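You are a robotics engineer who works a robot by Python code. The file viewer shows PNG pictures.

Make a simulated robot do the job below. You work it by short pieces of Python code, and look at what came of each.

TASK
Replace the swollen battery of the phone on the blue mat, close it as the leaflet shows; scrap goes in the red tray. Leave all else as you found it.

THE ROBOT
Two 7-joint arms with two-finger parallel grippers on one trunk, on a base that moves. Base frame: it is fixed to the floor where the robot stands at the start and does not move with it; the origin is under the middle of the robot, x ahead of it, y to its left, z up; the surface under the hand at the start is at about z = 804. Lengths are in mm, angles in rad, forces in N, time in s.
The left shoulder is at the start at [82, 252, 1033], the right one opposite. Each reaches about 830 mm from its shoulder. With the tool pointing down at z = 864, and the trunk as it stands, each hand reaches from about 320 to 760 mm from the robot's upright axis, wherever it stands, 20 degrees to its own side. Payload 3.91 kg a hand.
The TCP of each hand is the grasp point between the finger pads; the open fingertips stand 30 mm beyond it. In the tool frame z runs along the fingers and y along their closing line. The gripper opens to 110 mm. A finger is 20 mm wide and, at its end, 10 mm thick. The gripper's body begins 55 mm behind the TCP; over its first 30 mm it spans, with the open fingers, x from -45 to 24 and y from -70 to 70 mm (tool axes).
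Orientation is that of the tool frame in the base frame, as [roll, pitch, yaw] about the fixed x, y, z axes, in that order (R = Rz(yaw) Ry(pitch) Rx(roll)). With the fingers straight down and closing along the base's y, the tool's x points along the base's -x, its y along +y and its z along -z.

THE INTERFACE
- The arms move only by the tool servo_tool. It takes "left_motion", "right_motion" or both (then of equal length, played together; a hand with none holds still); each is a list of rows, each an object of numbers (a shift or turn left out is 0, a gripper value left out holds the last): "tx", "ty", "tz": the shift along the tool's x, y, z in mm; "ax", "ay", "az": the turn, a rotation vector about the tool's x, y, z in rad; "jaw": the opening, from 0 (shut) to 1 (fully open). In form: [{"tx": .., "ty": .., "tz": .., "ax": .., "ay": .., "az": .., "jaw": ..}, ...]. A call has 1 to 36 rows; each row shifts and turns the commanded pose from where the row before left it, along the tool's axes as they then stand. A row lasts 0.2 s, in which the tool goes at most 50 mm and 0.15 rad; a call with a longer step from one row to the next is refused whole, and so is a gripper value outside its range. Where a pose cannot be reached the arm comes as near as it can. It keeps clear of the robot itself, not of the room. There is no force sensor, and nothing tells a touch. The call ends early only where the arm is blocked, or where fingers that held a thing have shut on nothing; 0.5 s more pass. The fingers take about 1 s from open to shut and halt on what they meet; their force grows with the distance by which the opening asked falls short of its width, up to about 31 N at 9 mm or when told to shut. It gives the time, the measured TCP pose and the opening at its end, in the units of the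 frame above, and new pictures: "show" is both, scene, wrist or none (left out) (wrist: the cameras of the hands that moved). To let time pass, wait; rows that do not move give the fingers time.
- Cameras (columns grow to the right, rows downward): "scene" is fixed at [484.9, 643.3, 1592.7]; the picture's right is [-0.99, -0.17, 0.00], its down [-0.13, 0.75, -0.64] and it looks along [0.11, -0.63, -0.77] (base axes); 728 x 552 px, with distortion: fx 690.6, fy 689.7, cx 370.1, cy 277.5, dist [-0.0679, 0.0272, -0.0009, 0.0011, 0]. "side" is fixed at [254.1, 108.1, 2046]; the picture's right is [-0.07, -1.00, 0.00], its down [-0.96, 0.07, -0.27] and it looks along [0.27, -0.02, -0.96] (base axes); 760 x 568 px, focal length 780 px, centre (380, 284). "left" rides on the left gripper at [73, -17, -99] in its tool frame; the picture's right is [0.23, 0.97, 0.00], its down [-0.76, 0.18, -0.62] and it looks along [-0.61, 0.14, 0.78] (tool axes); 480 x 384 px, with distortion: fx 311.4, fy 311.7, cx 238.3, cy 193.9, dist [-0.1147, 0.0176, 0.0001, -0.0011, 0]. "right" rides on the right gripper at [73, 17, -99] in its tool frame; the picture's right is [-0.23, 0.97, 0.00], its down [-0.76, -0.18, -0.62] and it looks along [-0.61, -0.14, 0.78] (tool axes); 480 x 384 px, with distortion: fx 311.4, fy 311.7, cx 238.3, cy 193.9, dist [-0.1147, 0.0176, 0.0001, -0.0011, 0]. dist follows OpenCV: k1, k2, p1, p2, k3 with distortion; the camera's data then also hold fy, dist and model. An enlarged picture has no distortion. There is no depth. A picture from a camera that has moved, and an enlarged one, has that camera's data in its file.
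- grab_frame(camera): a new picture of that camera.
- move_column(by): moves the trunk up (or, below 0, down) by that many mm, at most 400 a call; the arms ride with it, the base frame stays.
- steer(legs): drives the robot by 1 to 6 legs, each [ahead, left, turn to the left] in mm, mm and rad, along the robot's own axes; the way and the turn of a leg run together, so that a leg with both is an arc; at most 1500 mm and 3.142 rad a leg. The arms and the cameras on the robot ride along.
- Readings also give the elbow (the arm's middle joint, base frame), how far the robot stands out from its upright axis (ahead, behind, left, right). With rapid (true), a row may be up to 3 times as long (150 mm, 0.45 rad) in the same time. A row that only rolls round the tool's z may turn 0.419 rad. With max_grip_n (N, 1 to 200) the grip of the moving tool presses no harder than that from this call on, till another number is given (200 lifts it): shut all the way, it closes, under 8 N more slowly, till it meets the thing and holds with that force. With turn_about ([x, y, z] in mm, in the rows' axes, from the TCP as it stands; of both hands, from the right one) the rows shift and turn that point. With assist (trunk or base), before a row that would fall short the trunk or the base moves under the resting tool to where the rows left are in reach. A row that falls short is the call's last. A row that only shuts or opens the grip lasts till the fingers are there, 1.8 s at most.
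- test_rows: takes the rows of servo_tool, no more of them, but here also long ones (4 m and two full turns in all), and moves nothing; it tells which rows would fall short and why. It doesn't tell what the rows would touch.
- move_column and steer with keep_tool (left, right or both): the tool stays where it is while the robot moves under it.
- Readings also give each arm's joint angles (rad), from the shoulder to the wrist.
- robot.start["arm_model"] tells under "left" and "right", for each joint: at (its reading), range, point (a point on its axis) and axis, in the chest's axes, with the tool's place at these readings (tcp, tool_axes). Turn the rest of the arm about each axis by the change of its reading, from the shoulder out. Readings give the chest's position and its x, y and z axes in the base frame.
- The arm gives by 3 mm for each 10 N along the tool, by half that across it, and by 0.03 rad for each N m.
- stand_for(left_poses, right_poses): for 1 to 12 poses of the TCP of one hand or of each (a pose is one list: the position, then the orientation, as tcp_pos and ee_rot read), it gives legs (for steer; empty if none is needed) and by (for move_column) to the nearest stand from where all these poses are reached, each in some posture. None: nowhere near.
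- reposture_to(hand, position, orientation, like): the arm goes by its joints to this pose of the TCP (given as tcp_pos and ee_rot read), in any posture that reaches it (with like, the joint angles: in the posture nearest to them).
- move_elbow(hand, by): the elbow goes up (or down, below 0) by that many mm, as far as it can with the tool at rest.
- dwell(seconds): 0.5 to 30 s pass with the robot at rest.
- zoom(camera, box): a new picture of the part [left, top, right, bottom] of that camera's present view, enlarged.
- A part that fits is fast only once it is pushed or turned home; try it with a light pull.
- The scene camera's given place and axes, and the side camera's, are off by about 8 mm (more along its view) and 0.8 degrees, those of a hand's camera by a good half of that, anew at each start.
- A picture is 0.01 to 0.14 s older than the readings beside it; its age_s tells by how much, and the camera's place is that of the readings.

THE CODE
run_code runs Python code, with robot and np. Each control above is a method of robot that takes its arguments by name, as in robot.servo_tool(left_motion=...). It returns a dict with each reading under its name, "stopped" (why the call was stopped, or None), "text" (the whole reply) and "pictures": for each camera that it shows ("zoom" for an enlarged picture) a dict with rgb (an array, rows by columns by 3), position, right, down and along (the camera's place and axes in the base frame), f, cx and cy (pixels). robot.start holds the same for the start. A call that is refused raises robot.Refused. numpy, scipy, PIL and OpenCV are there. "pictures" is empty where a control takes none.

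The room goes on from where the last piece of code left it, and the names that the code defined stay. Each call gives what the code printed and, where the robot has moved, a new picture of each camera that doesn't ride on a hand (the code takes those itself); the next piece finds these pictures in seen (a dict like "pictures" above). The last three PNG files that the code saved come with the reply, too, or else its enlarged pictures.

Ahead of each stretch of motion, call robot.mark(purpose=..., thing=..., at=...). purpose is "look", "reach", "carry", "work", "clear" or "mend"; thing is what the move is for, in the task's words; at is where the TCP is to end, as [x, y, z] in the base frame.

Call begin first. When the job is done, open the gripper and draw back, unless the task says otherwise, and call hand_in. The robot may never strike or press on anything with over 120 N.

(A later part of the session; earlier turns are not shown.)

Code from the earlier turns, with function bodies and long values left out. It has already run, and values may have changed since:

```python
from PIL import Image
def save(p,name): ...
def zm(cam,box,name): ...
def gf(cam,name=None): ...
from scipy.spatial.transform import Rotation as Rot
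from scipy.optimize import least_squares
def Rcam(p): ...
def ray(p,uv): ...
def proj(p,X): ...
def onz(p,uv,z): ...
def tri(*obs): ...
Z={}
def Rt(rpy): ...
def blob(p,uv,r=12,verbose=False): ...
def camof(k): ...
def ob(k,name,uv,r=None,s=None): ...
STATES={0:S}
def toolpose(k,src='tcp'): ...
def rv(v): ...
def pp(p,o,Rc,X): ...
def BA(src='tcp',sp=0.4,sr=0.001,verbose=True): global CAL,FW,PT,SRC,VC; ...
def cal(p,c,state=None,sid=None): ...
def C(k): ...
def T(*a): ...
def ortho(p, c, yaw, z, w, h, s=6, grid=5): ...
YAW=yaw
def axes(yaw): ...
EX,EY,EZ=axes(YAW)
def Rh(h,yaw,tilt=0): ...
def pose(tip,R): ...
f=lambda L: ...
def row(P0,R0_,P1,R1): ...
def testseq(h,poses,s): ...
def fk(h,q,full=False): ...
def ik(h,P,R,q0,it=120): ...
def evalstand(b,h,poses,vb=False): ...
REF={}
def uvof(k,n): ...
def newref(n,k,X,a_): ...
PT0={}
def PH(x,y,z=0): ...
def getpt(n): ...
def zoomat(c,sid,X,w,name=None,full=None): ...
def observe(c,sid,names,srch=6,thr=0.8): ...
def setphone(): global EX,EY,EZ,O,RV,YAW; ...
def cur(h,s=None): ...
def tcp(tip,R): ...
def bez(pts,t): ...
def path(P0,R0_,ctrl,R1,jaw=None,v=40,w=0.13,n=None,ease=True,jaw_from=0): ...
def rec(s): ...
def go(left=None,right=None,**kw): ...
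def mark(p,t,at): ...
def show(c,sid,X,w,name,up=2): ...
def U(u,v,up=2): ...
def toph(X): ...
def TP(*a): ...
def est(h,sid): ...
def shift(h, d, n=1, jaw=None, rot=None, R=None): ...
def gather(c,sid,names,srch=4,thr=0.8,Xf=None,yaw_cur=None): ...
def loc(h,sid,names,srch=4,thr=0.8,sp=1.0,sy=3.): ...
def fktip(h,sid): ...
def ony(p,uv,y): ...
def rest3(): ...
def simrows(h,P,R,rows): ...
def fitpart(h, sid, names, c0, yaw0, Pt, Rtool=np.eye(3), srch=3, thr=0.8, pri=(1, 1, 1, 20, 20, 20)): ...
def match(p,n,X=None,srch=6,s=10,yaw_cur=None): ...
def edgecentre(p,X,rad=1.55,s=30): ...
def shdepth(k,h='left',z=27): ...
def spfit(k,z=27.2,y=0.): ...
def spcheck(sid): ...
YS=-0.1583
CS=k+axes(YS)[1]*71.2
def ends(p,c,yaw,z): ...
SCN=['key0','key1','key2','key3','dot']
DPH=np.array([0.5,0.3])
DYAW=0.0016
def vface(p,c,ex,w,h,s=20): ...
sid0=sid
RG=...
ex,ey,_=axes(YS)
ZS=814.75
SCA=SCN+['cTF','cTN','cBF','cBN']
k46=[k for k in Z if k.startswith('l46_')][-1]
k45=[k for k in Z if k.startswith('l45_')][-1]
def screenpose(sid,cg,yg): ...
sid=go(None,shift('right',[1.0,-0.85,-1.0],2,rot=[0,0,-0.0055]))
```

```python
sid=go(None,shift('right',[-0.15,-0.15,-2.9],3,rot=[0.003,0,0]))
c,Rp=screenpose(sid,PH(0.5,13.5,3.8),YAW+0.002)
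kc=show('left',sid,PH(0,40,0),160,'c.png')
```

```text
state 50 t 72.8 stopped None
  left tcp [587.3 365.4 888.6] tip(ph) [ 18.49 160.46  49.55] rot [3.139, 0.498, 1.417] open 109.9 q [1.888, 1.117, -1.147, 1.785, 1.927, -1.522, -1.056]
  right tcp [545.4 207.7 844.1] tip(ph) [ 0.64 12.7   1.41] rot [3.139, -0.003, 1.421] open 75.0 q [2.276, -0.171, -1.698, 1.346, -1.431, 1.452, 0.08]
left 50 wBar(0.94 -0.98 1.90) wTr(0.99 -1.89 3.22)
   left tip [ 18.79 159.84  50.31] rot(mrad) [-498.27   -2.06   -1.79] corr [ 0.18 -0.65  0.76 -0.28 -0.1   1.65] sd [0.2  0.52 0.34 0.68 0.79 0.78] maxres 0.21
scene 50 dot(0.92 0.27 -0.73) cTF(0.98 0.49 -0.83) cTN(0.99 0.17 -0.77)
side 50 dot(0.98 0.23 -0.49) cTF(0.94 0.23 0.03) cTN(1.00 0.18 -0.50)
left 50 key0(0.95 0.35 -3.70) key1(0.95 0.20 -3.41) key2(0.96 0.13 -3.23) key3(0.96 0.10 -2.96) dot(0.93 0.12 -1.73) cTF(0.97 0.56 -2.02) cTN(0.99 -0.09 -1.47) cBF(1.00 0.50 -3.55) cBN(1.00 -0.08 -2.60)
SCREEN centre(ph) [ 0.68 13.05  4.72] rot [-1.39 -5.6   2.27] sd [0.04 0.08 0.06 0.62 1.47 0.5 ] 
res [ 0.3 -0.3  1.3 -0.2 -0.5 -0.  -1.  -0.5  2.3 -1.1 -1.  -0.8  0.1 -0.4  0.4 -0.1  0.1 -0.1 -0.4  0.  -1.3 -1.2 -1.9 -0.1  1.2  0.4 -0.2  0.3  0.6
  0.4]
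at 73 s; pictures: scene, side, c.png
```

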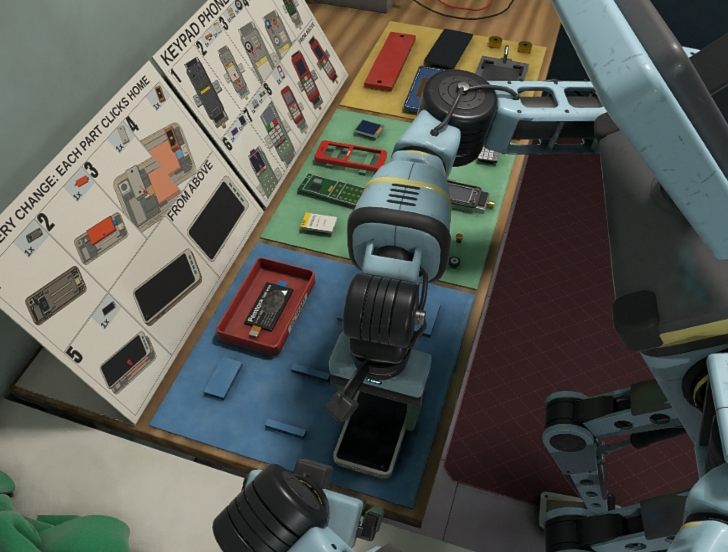

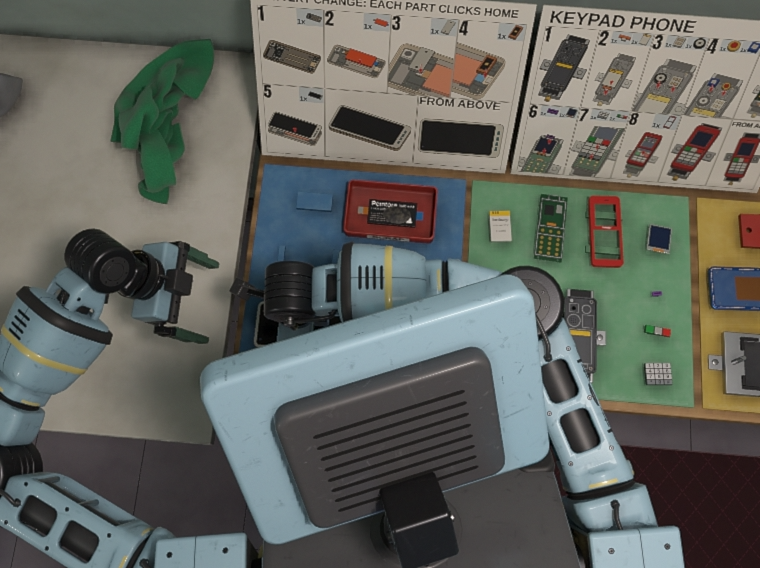

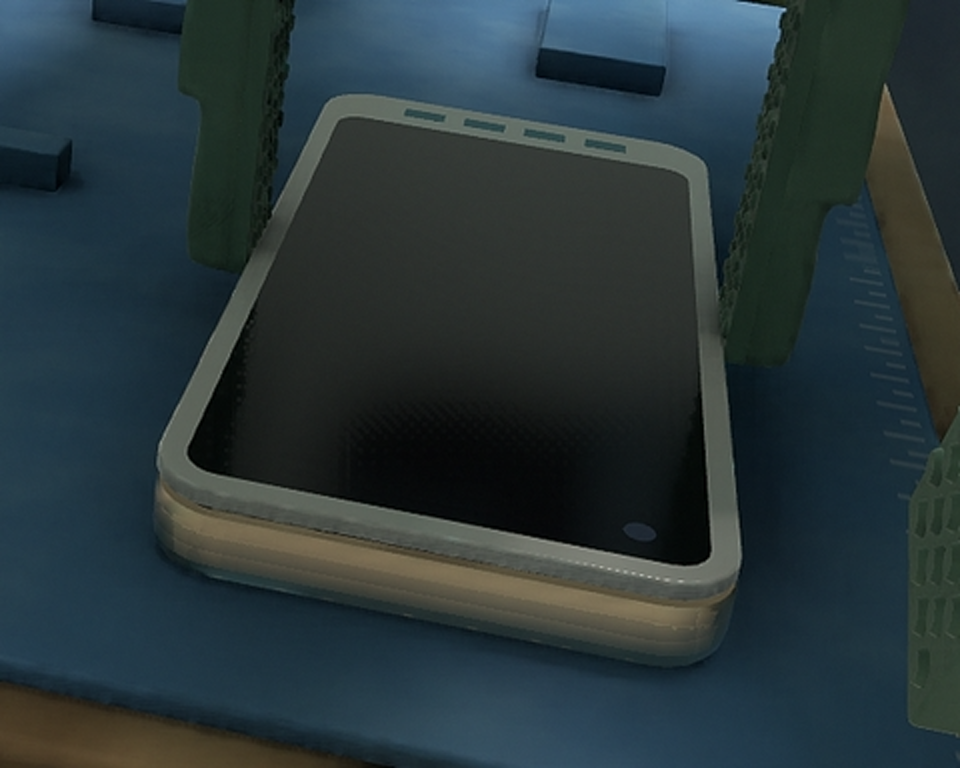

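```python
mark('work','screen, pressed home',tcp(PH(0.5,13.2,1.3),RG))
sid=go(None,shift('right',[-0.25,0.6,-0.2],2))
c,Rp=screenpose(sid,PH(0.5,13.5,4.2),YAW+0.002)
kc=show('left',sid,PH(0,85,0),130,'c.png')
```

```text
state 51 t 73.2 stopped None
  left tcp [587.2 365.4 888.6] tip(ph) [ 18.39 160.45  49.55] rot [3.139, 0.498, 1.417] open 109.9 q [1.888, 1.117, -1.147, 1.785, 1.927, -1.522, -1.056]
  right tcp [545.4 207.7 844.1] tip(ph) [ 0.64 12.7   1.41] rot [3.139, -0.003, 1.421] open 75.0 q [2.276, -0.171, -1.698, 1.346, -1.431, 1.452, 0.082]
left 51 wBar(0.94 -0.99 1.91) wTr(0.99 -1.90 3.18)
   left tip [ 18.69 159.79  50.31] rot(mrad) [-498.25   -2.08   -1.68] corr [ 0.17 -0.68  0.75 -0.26 -0.09  1.76] sd [0.2  0.52 0.34 0.68 0.79 0.78] maxres 0.22
scene 51 dot(0.92 0.18 -0.46) cTF(0.97 0.39 -0.54) cTN(0.99 0.10 -0.41)
side 51 dot(0.98 0.07 -0.61) cTF(0.96 0.10 -0.18) cTN(1.00 0.04 -0.64)
left 51 key0(0.95 0.26 -1.78) key1(0.95 0.18 -1.70) key2(0.96 0.16 -1.24) key3(0.97 0.22 -1.00) dot(0.93 0.23 -0.63) cTF(0.96 0.39 -1.02) cTN(0.99 0.09 -0.41) cBF(1.00 0.40 -1.74) cBN(1.00 0.08 -0.75)
SCREEN centre(ph) [ 0.69 13.05  4.46] rot [-1.11 -6.32  2.36] sd [0.04 0.08 0.06 0.6  1.46 0.49] 
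res [ 0.2 -0.   1.5 -0.2 -0.4 -0.4 -1.  -0.7  1.5 -0.9 -1.1 -0.9  0.2 -0.2  0.5 -0.5  0.3  0.2 -0.4  0.2 -1.  -1.1 -1.8 -0.1  0.9  0.3 -0.7  0.3  0.8
  0.3]
at 73 s; pictures: scene, side, c.png
```

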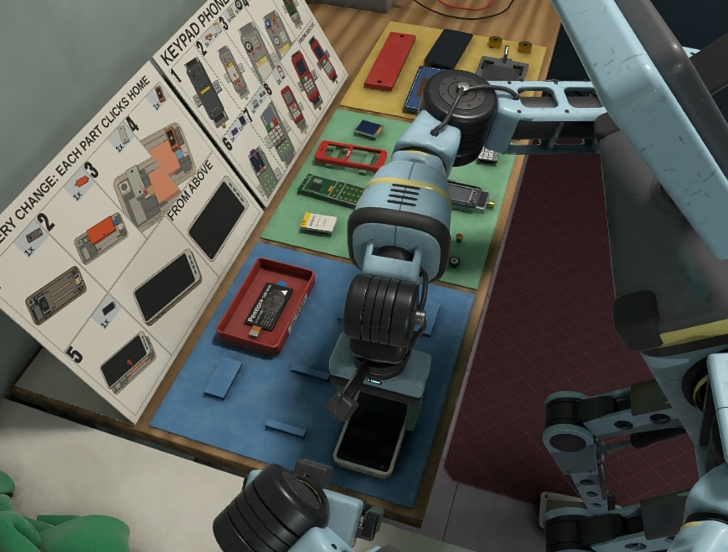

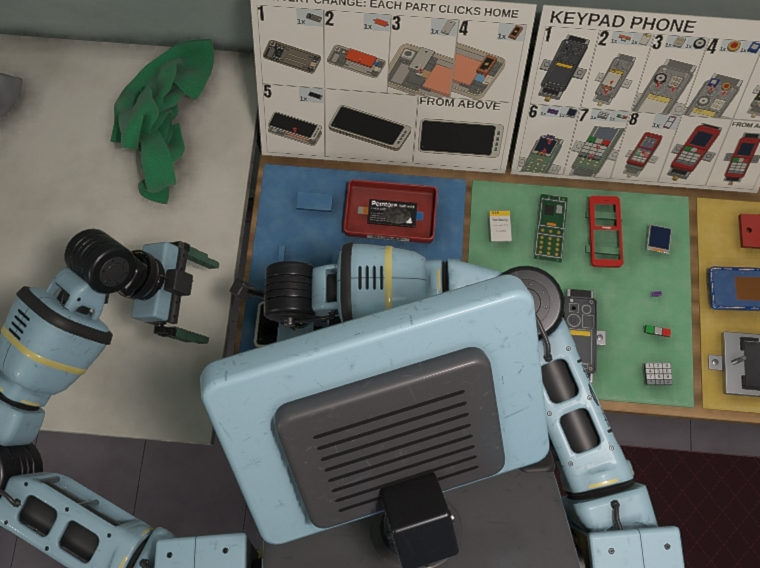

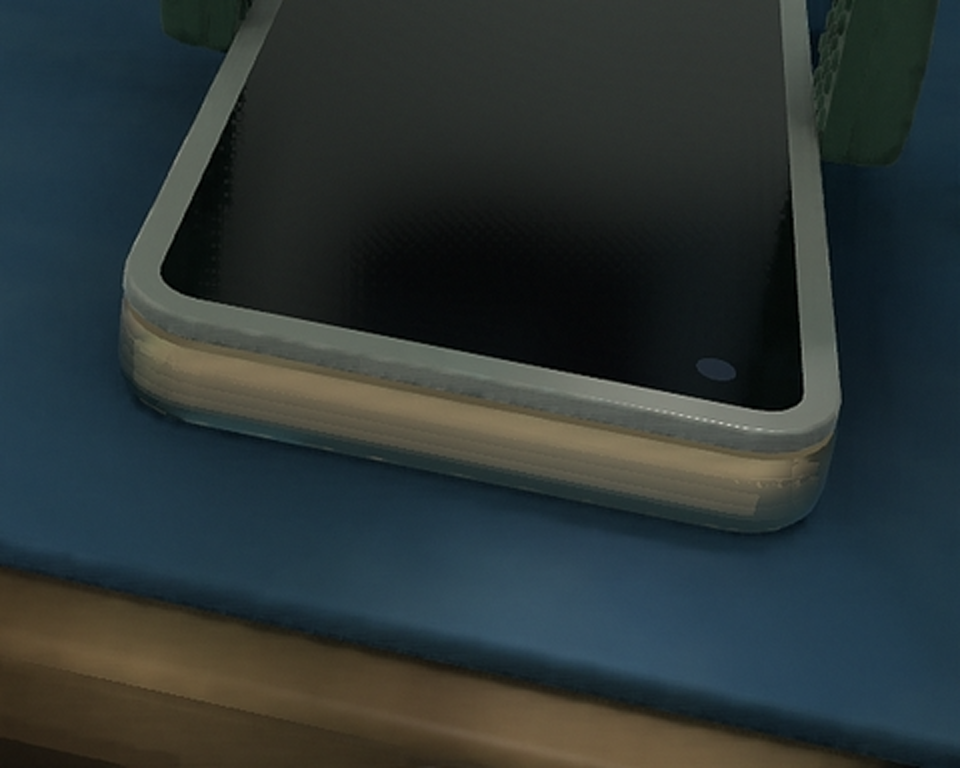

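```python
sid=go(None,shift('right',[-0.1,0.25,-1.2],2)+shift('right',[0,0,-3.6],3)+[{'tx':0.}])
c,Rp=screenpose(sid,PH(0.5,13.5,3.4),YAW+0.002)
fitpart('right',sid,SCN,CS,YS,[0.3,0,28.0])
kc=show('left',sid,PH(0,85,0),130,'c.png');kb=show('left',sid,PH(0,13,0),130,'b.png')
```

```text
state 52 t 74.5 stopped None
  left tcp [586.9 365.3 888.8] tip(ph) [ 18.11 160.3   49.75] rot [3.139, 0.498, 1.417] open 109.9 q [1.888, 1.117, -1.147, 1.785, 1.927, -1.522, -1.056]
  right tcp [545.3 207.9 843.7] tip(ph) [ 0.45 12.88  1.01] rot [3.141, -0.003, 1.421] open 75.0 q [2.274, -0.171, -1.698, 1.342, -1.431, 1.452, 0.079]
left 52 wBar(0.94 -1.07 2.09) wTr(0.99 -1.70 2.91)
   left tip [ 18.58 159.35  50.44] rot(mrad) [-498.02   -1.9    -2.08] corr [ 0.3  -1.01  0.69 -0.02 -0.04  1.33] sd [0.2  0.54 0.35 0.68 0.79 0.78] maxres 0.41
scene 52 dot(0.93 0.02 -0.38) cTF(0.98 0.20 -0.34) cTN(0.99 -0.04 -0.40)
side 52 dot(0.98 -0.03 -0.23) cTF(0.96 -0.06 0.14) cTN(1.00 -0.10 -0.28)
left 52 key0(0.95 0.16 -1.37) key1(0.96 0.06 -1.63) key2(0.96 0.01 -1.53) key3(0.97 0.01 -1.19) dot(0.96 0.05 -1.22) cTF(0.96 0.30 -1.00) cTN(0.99 -0.13 -1.06) cBF(1.00 0.19 -1.22) cBN(1.00 -0.07 -1.11)
SCREEN centre(ph) [ 0.54 13.32  3.88] rot [ 0.77 -0.39  2.48] sd [0.04 0.08 0.06 0.63 1.52 0.5 ] 
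res [-0.3 -0.6  1.  -0.4 -0.8 -0.5 -0.8 -1.   1.6 -1.3 -1.1 -1.5 -0.2 -0.1  0.5 -0.7  0.4 -0.5  0.   0.4 -2.  -1.6 -2.1 -0.1 -0.  -0.2 -0.2  0.4  0.3
  0.7]
right 52 key0(0.96 0.21 -0.55) key1(0.97 0.14 -0.58) key2(0.98 0.00 -0.65) key3(0.99 0.01 -0.60) dot(0.98 -0.52 0.25)
   part centre(ph) [ 0.25 13.55  3.37] rot(ph,mrad) [-3.48 -3.74  5.52] in tool [ 0.68 -0.19 27.64] sd [ 0.27  0.1   0.75 11.47  3.46  4.  ] maxres 0.61
at 75 s; pictures: scene, side, c.png, b.png
```

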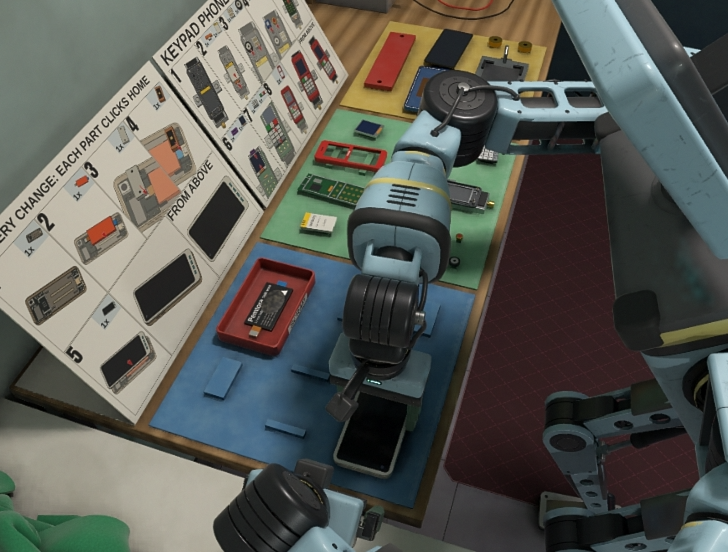

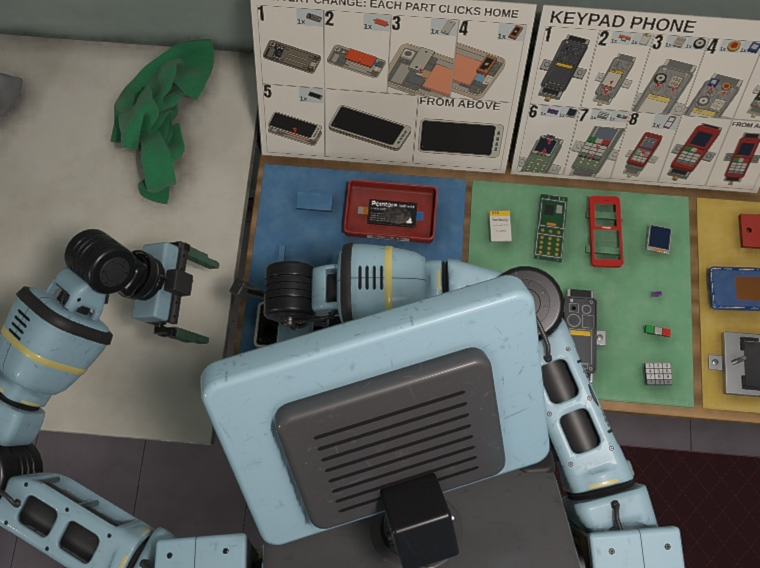

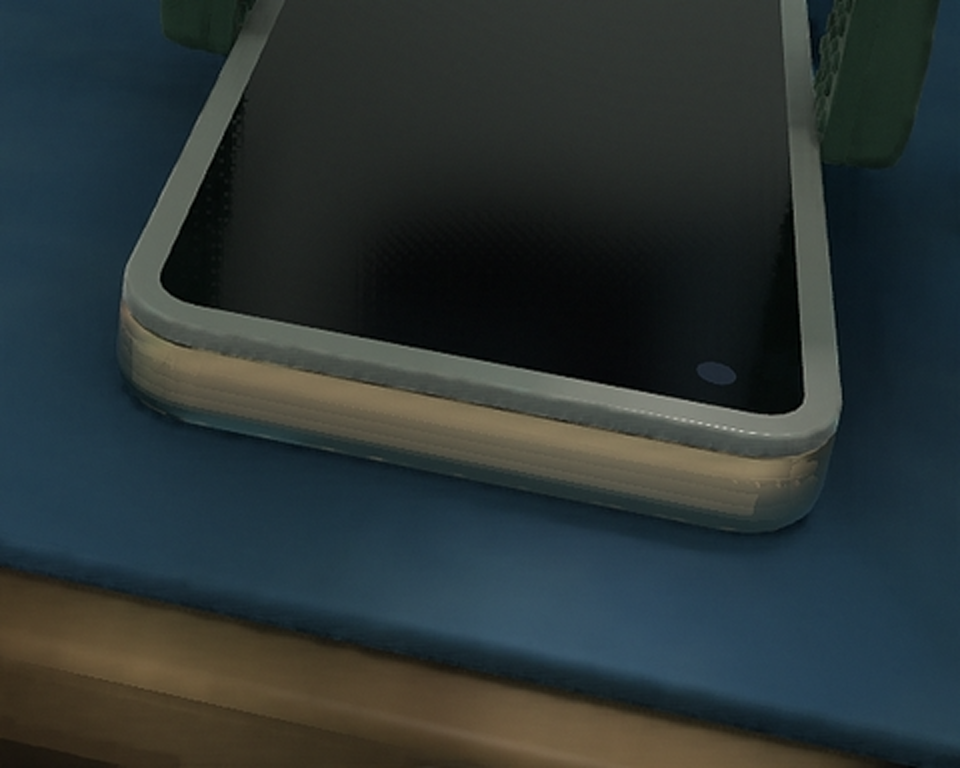

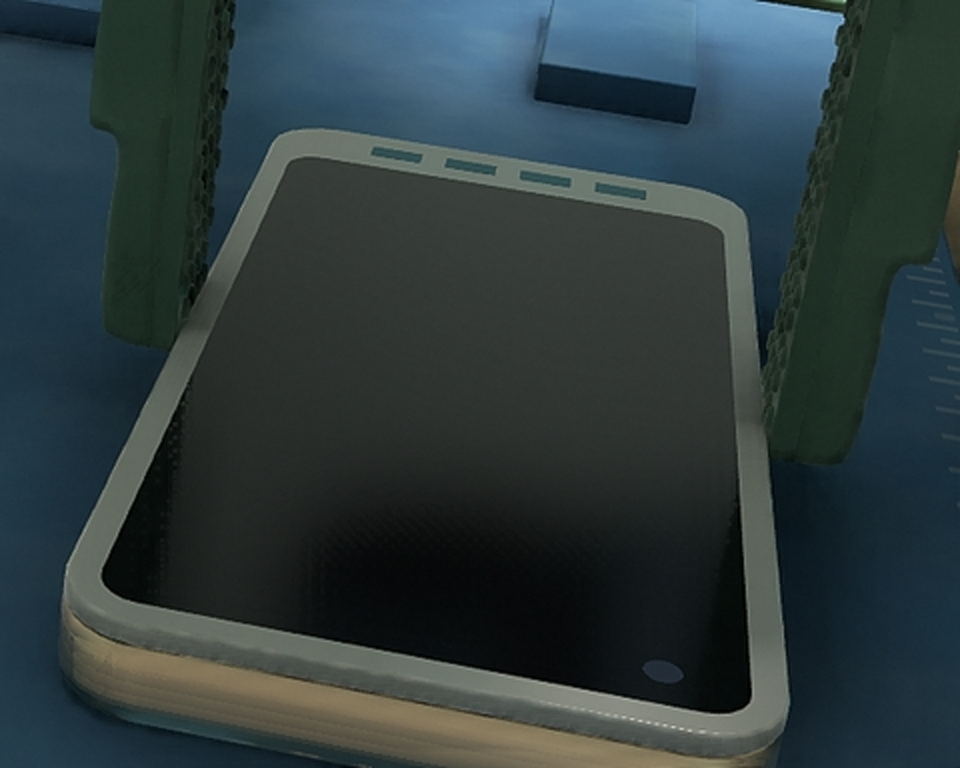

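```python
K_PRESS=kc
mark('work','screen, light pull to check',tcp(PH(0.5,13.2,3.5),RG))
sid=go(None,shift('right',[0,0,5.0],1)+shift('right',[0,0,2.4],2))
c,Rp=screenpose(sid,PH(0.5,13.5,5.2),YAW+0.002)
kc=show('left',sid,PH(0,85,0),130,'c.png')
Image.fromarray(np.hstack([vface(C(k),PH(0.4,92.1,-2),EX,20,24) for k in(K_PRESS,kc)])).save('b.png')
```

```text
state 53 t 75.4 stopped None
  left tcp [587.3 365.5 888.6] tip(ph) [ 18.48 160.56  49.55] rot [3.139, 0.498, 1.417] open 109.9 q [1.888, 1.117, -1.147, 1.785, 1.927, -1.522, -1.056]
  right tcp [544.8 207.2 846.4] tip(ph) [ 0.09 12.08  3.71] rot [3.14, -0.002, 1.421] open 75.0 q [2.278, -0.171, -1.696, 1.346, -1.431, 1.454, 0.082]
left 53 wBar(0.94 -1.02 2.11) wTr(0.99 -1.99 3.63)
   left tip [ 18.75 159.9   50.4 ] rot(mrad) [-498.31   -2.06   -1.88] corr [ 0.15 -0.69  0.85 -0.32 -0.11  1.56] sd [0.2  0.52 0.35 0.69 0.79 0.78] maxres 0.2
scene 53 dot(0.93 -0.21 -0.13) cTF(0.97 -0.08 -0.12) cTN(0.99 -0.32 -0.16)
side 53 dot(0.98 -0.31 -0.43) cTF(0.92 -0.52 0.26) cTN(1.00 -0.36 -0.51)
left 53 key0(0.95 -0.07 -0.69) key1(0.96 -0.08 -0.52) key2(0.96 -0.09 -0.29) key3(0.97 -0.08 -0.04) dot(0.94 -0.14 -0.16) cTF(0.96 -0.11 -0.23) cTN(0.99 -0.29 0.01) cBF(1.00 0.00 -0.37) cBN(1.00 -0.15 0.01)
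SCREEN centre(ph) [ 0.34 13.29  5.19] rot [-0.66 -3.22  3.16] sd [0.04 0.09 0.06 0.63 1.47 0.5 ] 
res [ 0.5 -0.3  1.4 -0.2 -0.5 -0.3 -1.2 -0.4  3.2 -1.8 -1.6 -0.7  0.2 -0.6  0.2 -0.4  0.1 -0.   0.   0.4 -1.  -1.1 -1.6 -0.1  1.2  0.2 -0.7  0.4  0.7
  0.3]
at 75 s; pictures: scene, side, c.png, b.png
```

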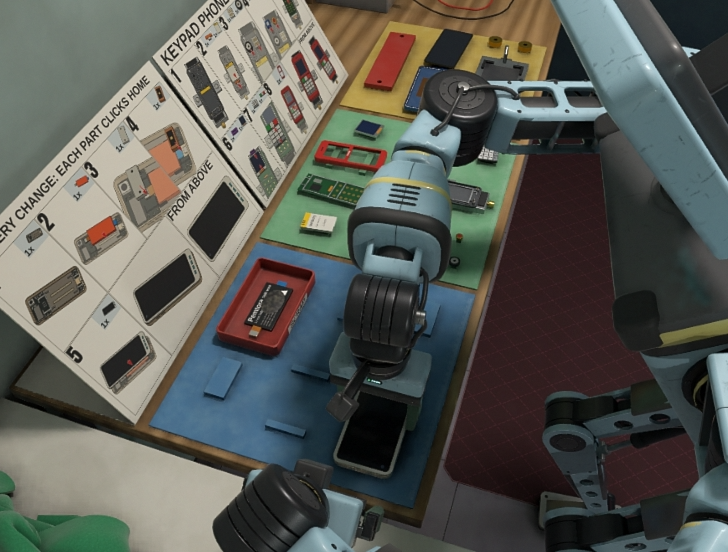

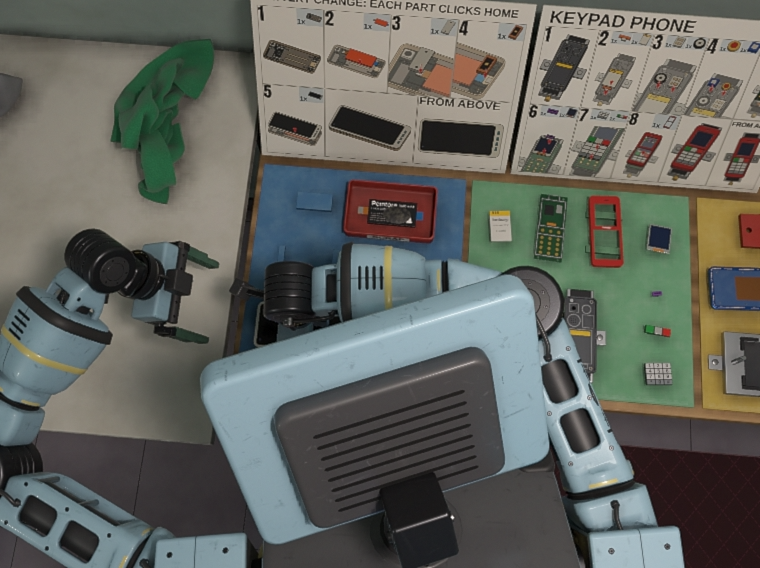

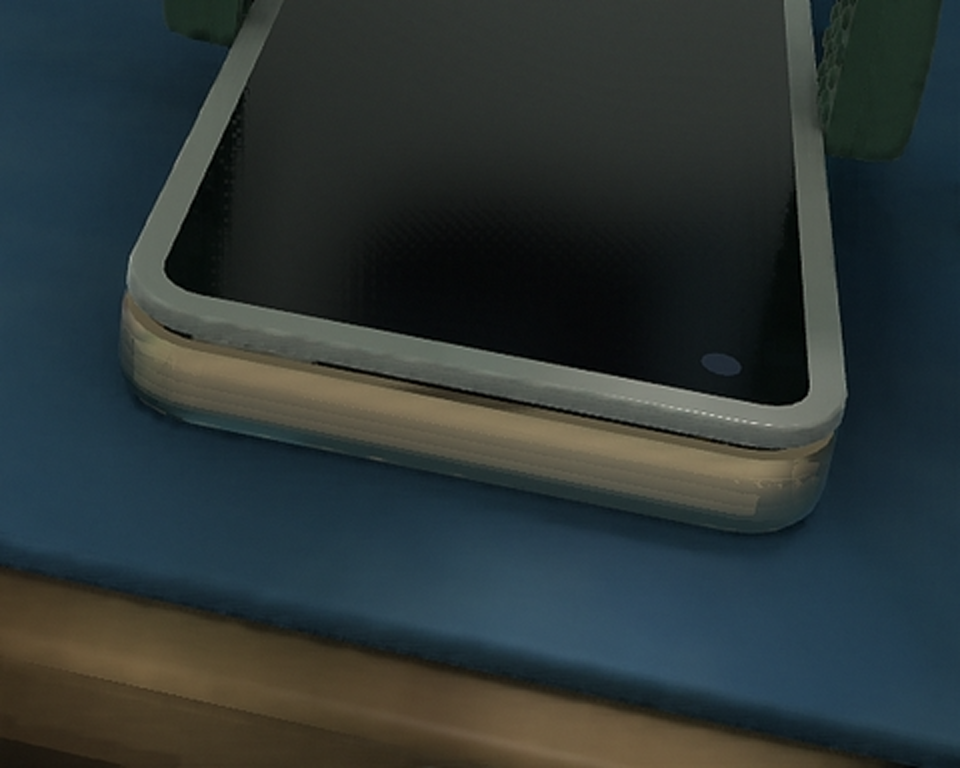

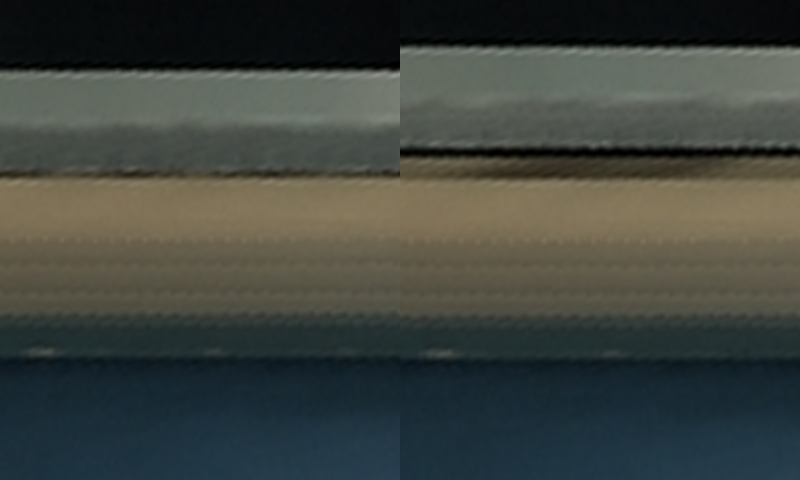

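```python
mark('work','screen, lifted clear and pressed home again',tcp(PH(0.5,13.2,1.3),RG))
sid=go(None,shift('right',[0,0,7],2,jaw=0)+[{'tx':0.}]+shift('right',[0.1,0.1,-6.2],3),max_grip_n=30)
c,Rp=screenpose(sid,PH(0.5,13.5,6.5),YAW+0.002)
fitpart('right',sid,SCN,CS,YS,[0.3,0,28.0])
kc=show('left',sid,PH(0,85,0),130,'c.png')
```

```text
state 54 t 76.9 stopped None
  left tcp [587.4 365.5 888.5] tip(ph) [ 18.57 160.57  49.45] rot [3.139, 0.498, 1.417] open 109.9 q [1.888, 1.117, -1.147, 1.785, 1.927, -1.522, -1.056]
  right tcp [545.9 206.4 846.4] tip(ph) [ 1.3  11.45  3.71] rot [3.14, -0.002, 1.421] open 74.7 q [2.279, -0.171, -1.693, 1.346, -1.431, 1.457, 0.082]
left 54 wBar(0.94 -0.98 1.98) wTr(0.99 -1.80 3.09)
   left tip [ 18.89 159.81  50.19] rot(mrad) [-498.17   -2.02   -1.79] corr [ 0.18 -0.8   0.73 -0.18 -0.07  1.63] sd [0.2  0.53 0.34 0.68 0.79 0.78] maxres 0.29
scene 54 dot(0.93 0.03 -0.46) cTF(0.97 0.18 -0.41) cTN(0.99 -0.02 -0.42)
side 54 dot(0.98 -0.07 -0.62) cTN(1.00 -0.10 -0.64)
left 54 key0(0.95 0.24 -1.24) key1(0.96 0.18 -1.08) key2(0.96 0.17 -1.07) key3(0.97 0.20 -0.71) dot(0.93 0.15 -0.50) cTF(0.96 0.23 -0.55) cTN(0.99 -0.01 -0.37) cBF(1.00 0.27 -0.96) cBN(1.00 0.13 -0.50)
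SCREEN centre(ph) [ 0.63 13.01  6.58] rot [-1.19 -2.94  2.97] sd [0.04 0.07 0.06 0.59 1.47 0.5 ] 
res [-0.1 -0.2  1.2 -0.4 -0.4 -0.6 -0.6 -0.8 -0.6 -1.  -0.  -0.5  0.2 -0.2  0.2 -0.4 -0.2  0.3 -1.  -1.  -2.1 -0.1  1.3  0.1 -0.3  0.4  0.4  0.6]
right 54 key0(0.96 0.22 -0.55) key1(0.98 0.13 -0.58) key2(0.98 0.00 -0.64) key3(0.99 0.02 -0.60) dot(0.97 -0.52 0.25)
   part centre(ph) [ 1.09 12.12  6.05] rot(ph,mrad) [-4.72 -4.84  5.59] in tool [ 0.67 -0.2  27.66] sd [ 0.27  0.09  0.75 11.47  3.46  4.  ] maxres 0.61
at 77 s; pictures: scene, side, c.png
```

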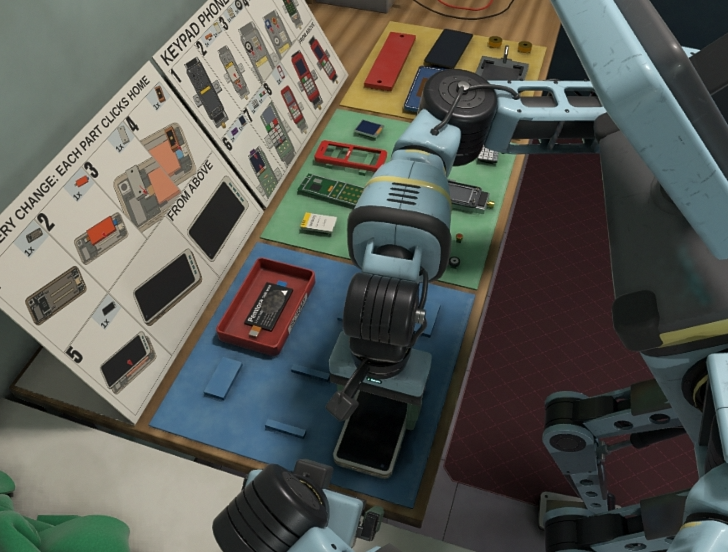

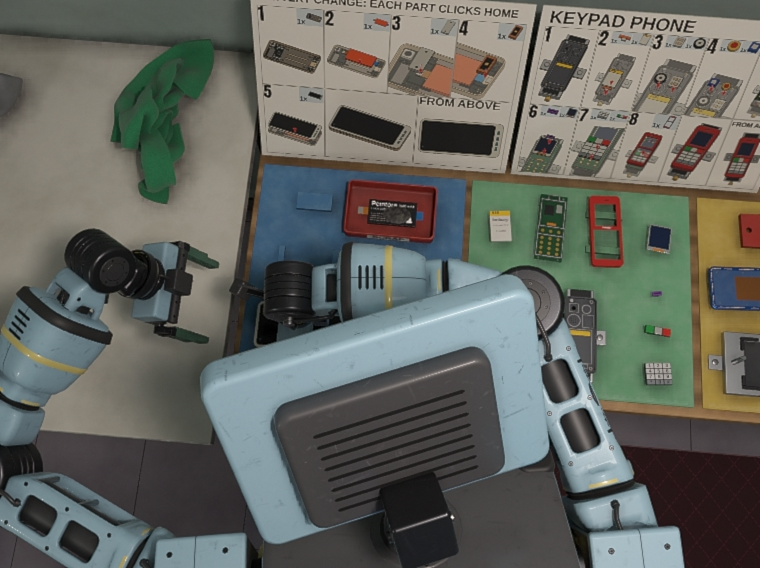

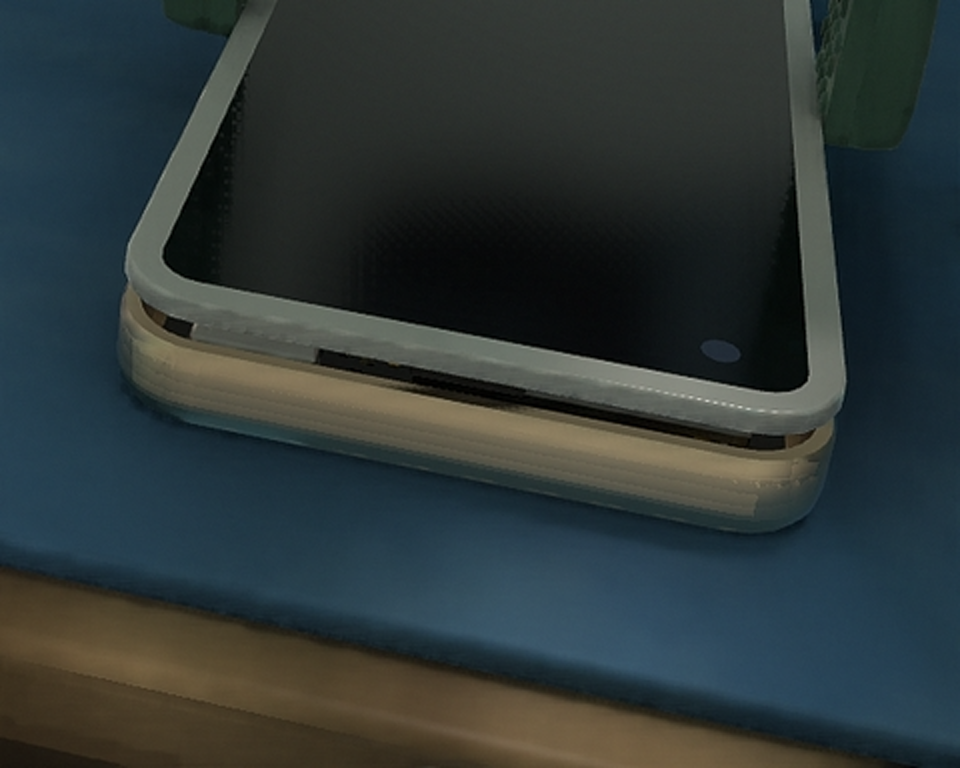

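```python
sid=go(None,shift('right',[-0.1,0.65,-0.6],1,rot=[0,0,-0.001])+shift('right',[0,0,-2.4],2))
c,Rp=screenpose(sid,PH(0.5,13.5,4.4),YAW+0.002)
kc=show('left',sid,PH(0,85,0),130,'c.png')
```

```text
state 55 t 77.7 stopped None
  left tcp [587.3 365.4 888.6] tip(ph) [ 18.49 160.46  49.55] rot [3.139, 0.498, 1.417] open 109.9 q [1.888, 1.117, -1.147, 1.785, 1.927, -1.522, -1.056]
  right tcp [545.2 209.3 844.2] tip(ph) [ 0.17 14.22  1.51] rot [3.14, -0.002, 1.421] open 74.7 q [2.276, -0.173, -1.696, 1.342, -1.433, 1.454, 0.08]
left 55 wBar(0.94 -1.01 2.00) wTr(0.99 -1.89 3.33)
   left tip [ 18.82 159.78  50.34] rot(mrad) [-498.24   -2.02   -1.93] corr [ 0.2  -0.71  0.78 -0.26 -0.09  1.5 ] sd [0.2  0.52 0.34 0.68 0.79 0.78] maxres 0.24
scene 55 dot(0.92 -0.32 0.04) cTF(0.98 -0.09 0.09) cTN(0.99 -0.42 0.09)
side 55 dot(0.98 -0.39 0.30) cTF(0.93 -0.53 0.90) cTN(1.00 -0.46 0.19)
left 55 key0(0.95 -0.16 -1.79) key1(0.95 -0.26 -1.69) key2(0.96 -0.33 -1.50) key3(0.96 -0.35 -1.32) dot(0.93 -0.50 -0.73) cTF(0.96 -0.11 -0.73) cTN(0.99 -0.68 -0.51) cBF(1.00 -0.05 -1.55) cBN(1.00 -0.49 -1.17)
SCREEN centre(ph) [ 0.14 13.82  5.04] rot [-0.37 -3.09  3.23] sd [0.04 0.08 0.06 0.61 1.47 0.49] 
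res [ 0.5  0.2  1.9  0.1 -0.2 -0.3 -0.6 -0.5  3.1 -1.6 -1.3 -0.9  0.  -0.4  0.2 -0.3  0.2 -0.  -0.1  0.2 -0.7 -1.1 -2.  -0.   1.4  0.5 -0.5  0.4  0.6
  0.3]
at 78 s; pictures: scene, side, c.png
```

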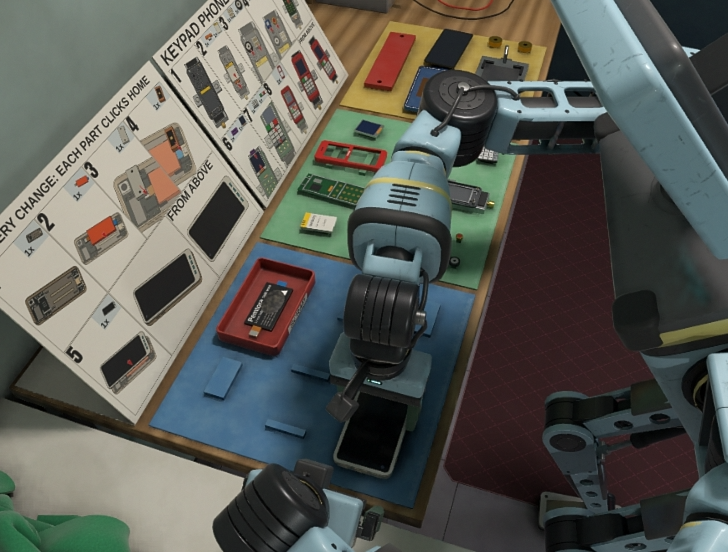

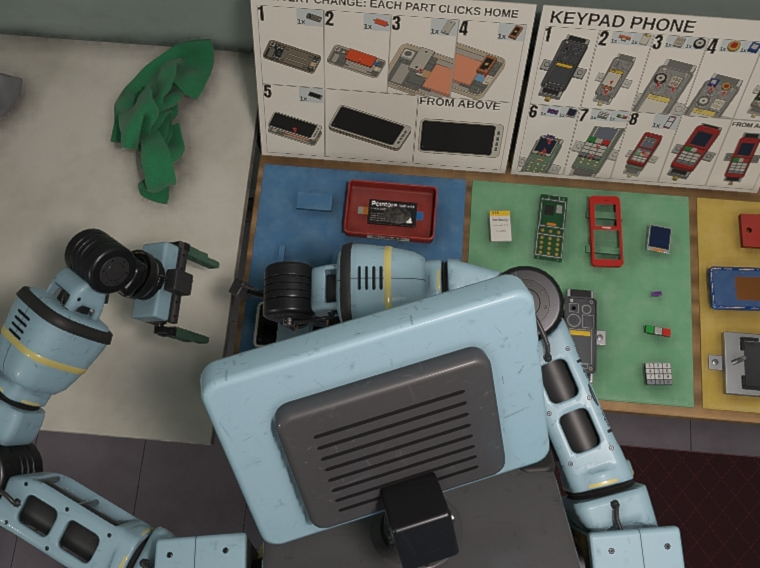

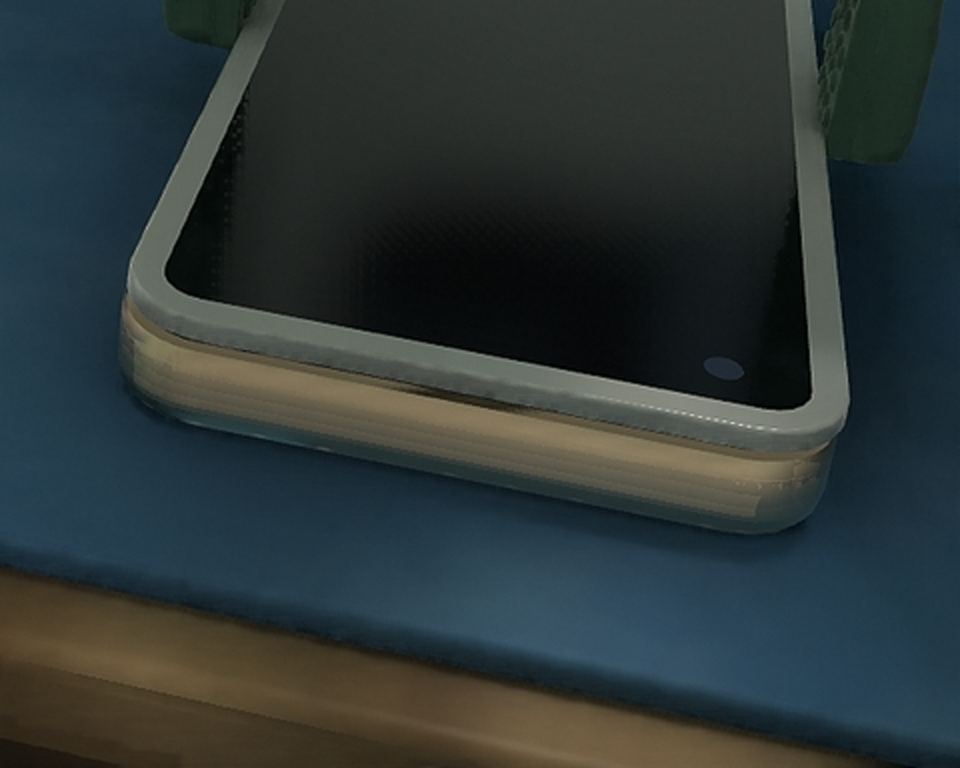

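```python
sid=go(None,shift('right',[0.45,-0.4,-0.8],2)+shift('right',[0,0,-7.4],5)+[{'tx':0.},{'tx':0.}])
c,Rp=screenpose(sid,PH(0.5,13.5,3.6),YAW+0.002)
fitpart('right',sid,SCN,CS,YS,[0.3,0,28.0])
kc=show('left',sid,PH(0,85,0),130,'c.png')
Image.fromarray(np.hstack([vface(C(k),PH(0.4,92.1,-2),EX,20,24) for k in(K_PRESS,kc)])).save('b.png')
```

```text
state 56 t 79.5 stopped None
  left tcp [585.5 363.4 889.5] tip(ph) [ 17.01 158.21  50.45] rot [3.139, 0.498, 1.417] open 109.9 q [1.887, 1.117, -1.147, 1.785, 1.927, -1.522, -1.056]
  right tcp [546.3 208.1 843.9] tip(ph) [ 1.44 13.19  1.21] rot [3.14, -0.002, 1.421] open 74.7 q [2.272, -0.175, -1.695, 1.337, -1.433, 1.456, 0.077]
left 56 wBar(0.94 -1.51 -0.85) wTr(0.99 -1.69 -1.06)
   left tip [ 18.44 158.81  50.36] rot(mrad) [-497.95   -1.95   -2.06] corr [ 1.48  0.37 -0.09  0.04 -0.1   1.36] sd [0.2  0.46 0.3  0.65 0.79 0.79] maxres 0.24
scene 56 dot(0.92 -0.31 0.23) cTF(0.98 -0.17 0.34) cTN(0.99 -0.38 0.16)
side 56 dot(0.98 -0.39 0.18) cTF(0.93 -0.60 0.78) cTN(0.99 -0.44 0.14)
left 56 key0(0.95 0.05 -0.27) key1(0.96 -0.02 -0.61) key2(0.96 0.00 -0.40) key3(0.97 0.01 -0.25) dot(0.96 -0.06 -0.42) cTF(0.96 0.00 -0.09) cTN(0.99 -0.19 -0.28) cBF(1.00 -0.01 -0.05) cBN(1.00 -0.07 -0.22)
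SCREEN centre(ph) [ 0.39 13.79  3.85] rot [0.52 0.35 3.68] sd [0.05 0.09 0.07 0.69 1.62 0.67] 
res [-0.8 -1.2  0.3 -0.9 -1.4 -0.9 -0.7 -1.7  3.  -2.9 -0.9 -2.  -0.  -0.1  0.5 -0.9 -0.  -0.3 -0.3  0.2 -2.9 -1.9 -2.  -0.3 -1.5 -0.6  0.3  0.5  0.1
  0.5]
right 56 key0(0.96 0.22 -0.53) key1(0.98 0.14 -0.57) key2(0.98 0.02 -0.64) key3(0.99 0.01 -0.60) dot(0.98 -0.49 0.24)
   part centre(ph) [ 1.26 13.85  3.55] rot(ph,mrad) [-4.4  -4.2   5.32] in tool [ 0.66 -0.18 27.66] sd [ 0.27  0.09  0.75 11.45  3.45  3.98] maxres 0.5
at 80 s; pictures: scene, side, c.png, b.png
```

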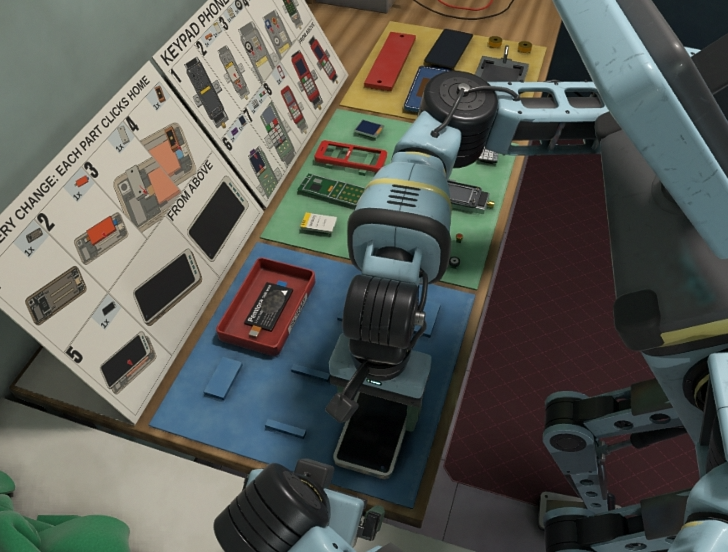

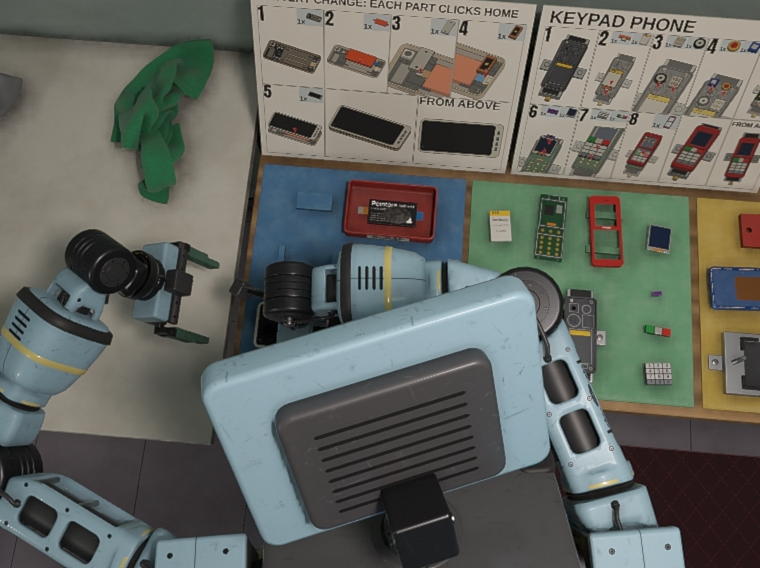

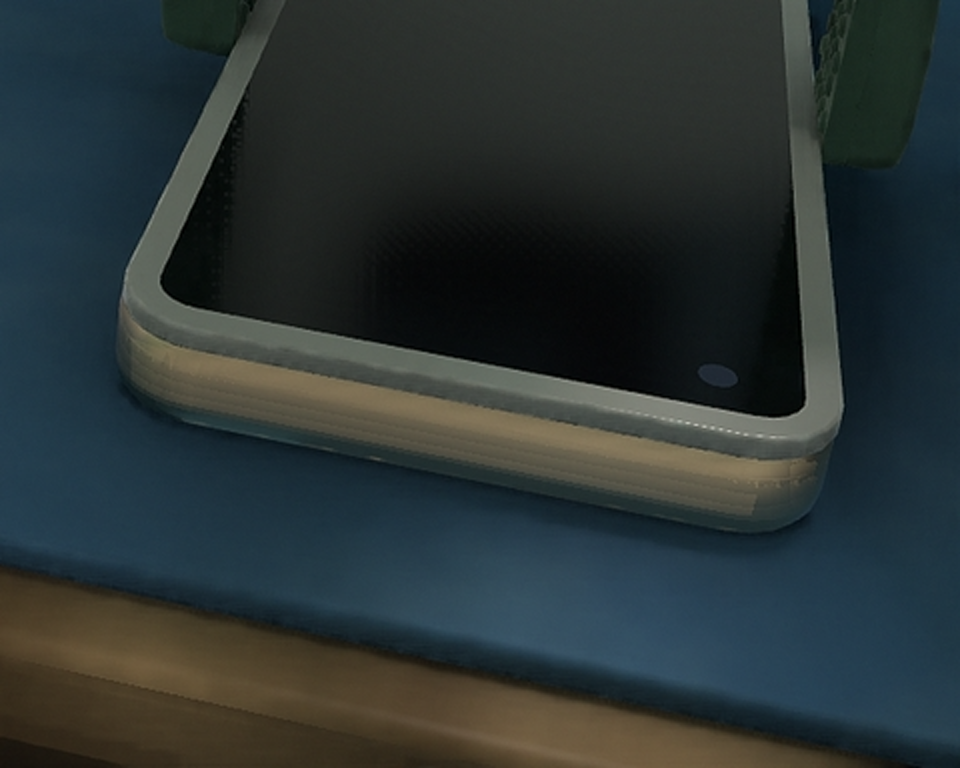

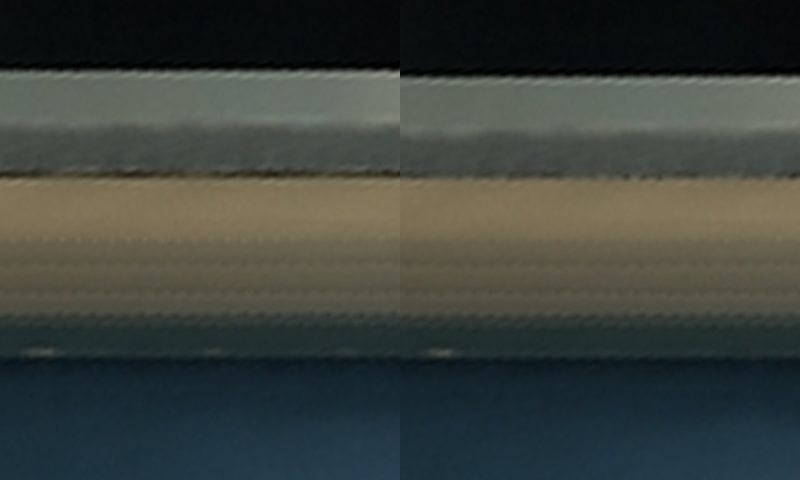

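```python
K_PRESS2=kc
mark('work','screen, light pull to check',tcp(PH(0.5,13.2,3.0),RG))
sid=go(None,shift('right',[0,0,7.8],2)+shift('right',[0,0,2.4],3))
c,Rp=screenpose(sid,PH(0.5,13.5,5.0),YAW+0.002)
kc=show('left',sid,PH(0,85,0),130,'c.png')
Image.fromarray(np.hstack([vface(C(k),PH(0.4,92.1,-2),EX,20,24) for k in(K_PRESS2,kc)])).save('b.png')
```

```text
state 57 t 80.9 stopped None
  left tcp [587.5 365.3 888.1] tip(ph) [ 18.7  160.39  49.05] rot [3.139, 0.498, 1.417] open 109.9 q [1.888, 1.117, -1.147, 1.785, 1.927, -1.522, -1.056]
  right tcp [545.8 208.7 845. ] tip(ph) [ 0.91 13.71  2.31] rot [3.138, -0.002, 1.421] open 74.7 q [2.276, -0.175, -1.695, 1.34, -1.433, 1.457, 0.08]
left 57 wBar(0.94 -1.19 3.03) wTr(0.99 -2.60 5.50)
   left tip [ 18.82 159.59  50.36] rot(mrad) [-498.49   -2.17   -1.65] corr [-0.03 -0.79  1.3  -0.52 -0.13  1.81] sd [0.2  0.56 0.38 0.74 0.8  0.78] maxres 0.23
scene 57 dot(0.91 0.21 0.50) cTF(0.98 0.35 0.53) cTN(0.99 0.11 0.42)
side 57 dot(0.98 0.10 0.28) cTN(1.00 0.03 0.19)
left 57 key0(0.95 0.40 -0.57) key1(0.96 0.35 -0.45) key2(0.96 0.36 -0.28) key3(0.97 0.34 -0.10) dot(0.95 0.35 0.30) cTF(0.96 0.41 0.34) cTN(0.99 0.20 0.33) cBF(1.00 0.45 -0.07) cBN(1.00 0.33 0.05)
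SCREEN centre(ph) [ 0.81 13.9   5.13] rot [-1.46 -1.42  2.9 ] sd [0.04 0.08 0.06 0.61 1.52 0.51] 
res [-0.  -1.   1.1 -0.8 -1.  -0.6 -0.6 -1.1 -1.1 -1.6  0.3 -0.7  0.4 -0.4  0.1 -0.1  0.   0.3 -1.3 -0.8 -1.9 -0.2  0.6 -0.4 -0.4  0.6 -0.   0.5]
at 81 s; pictures: scene, side, c.png, b.png
```

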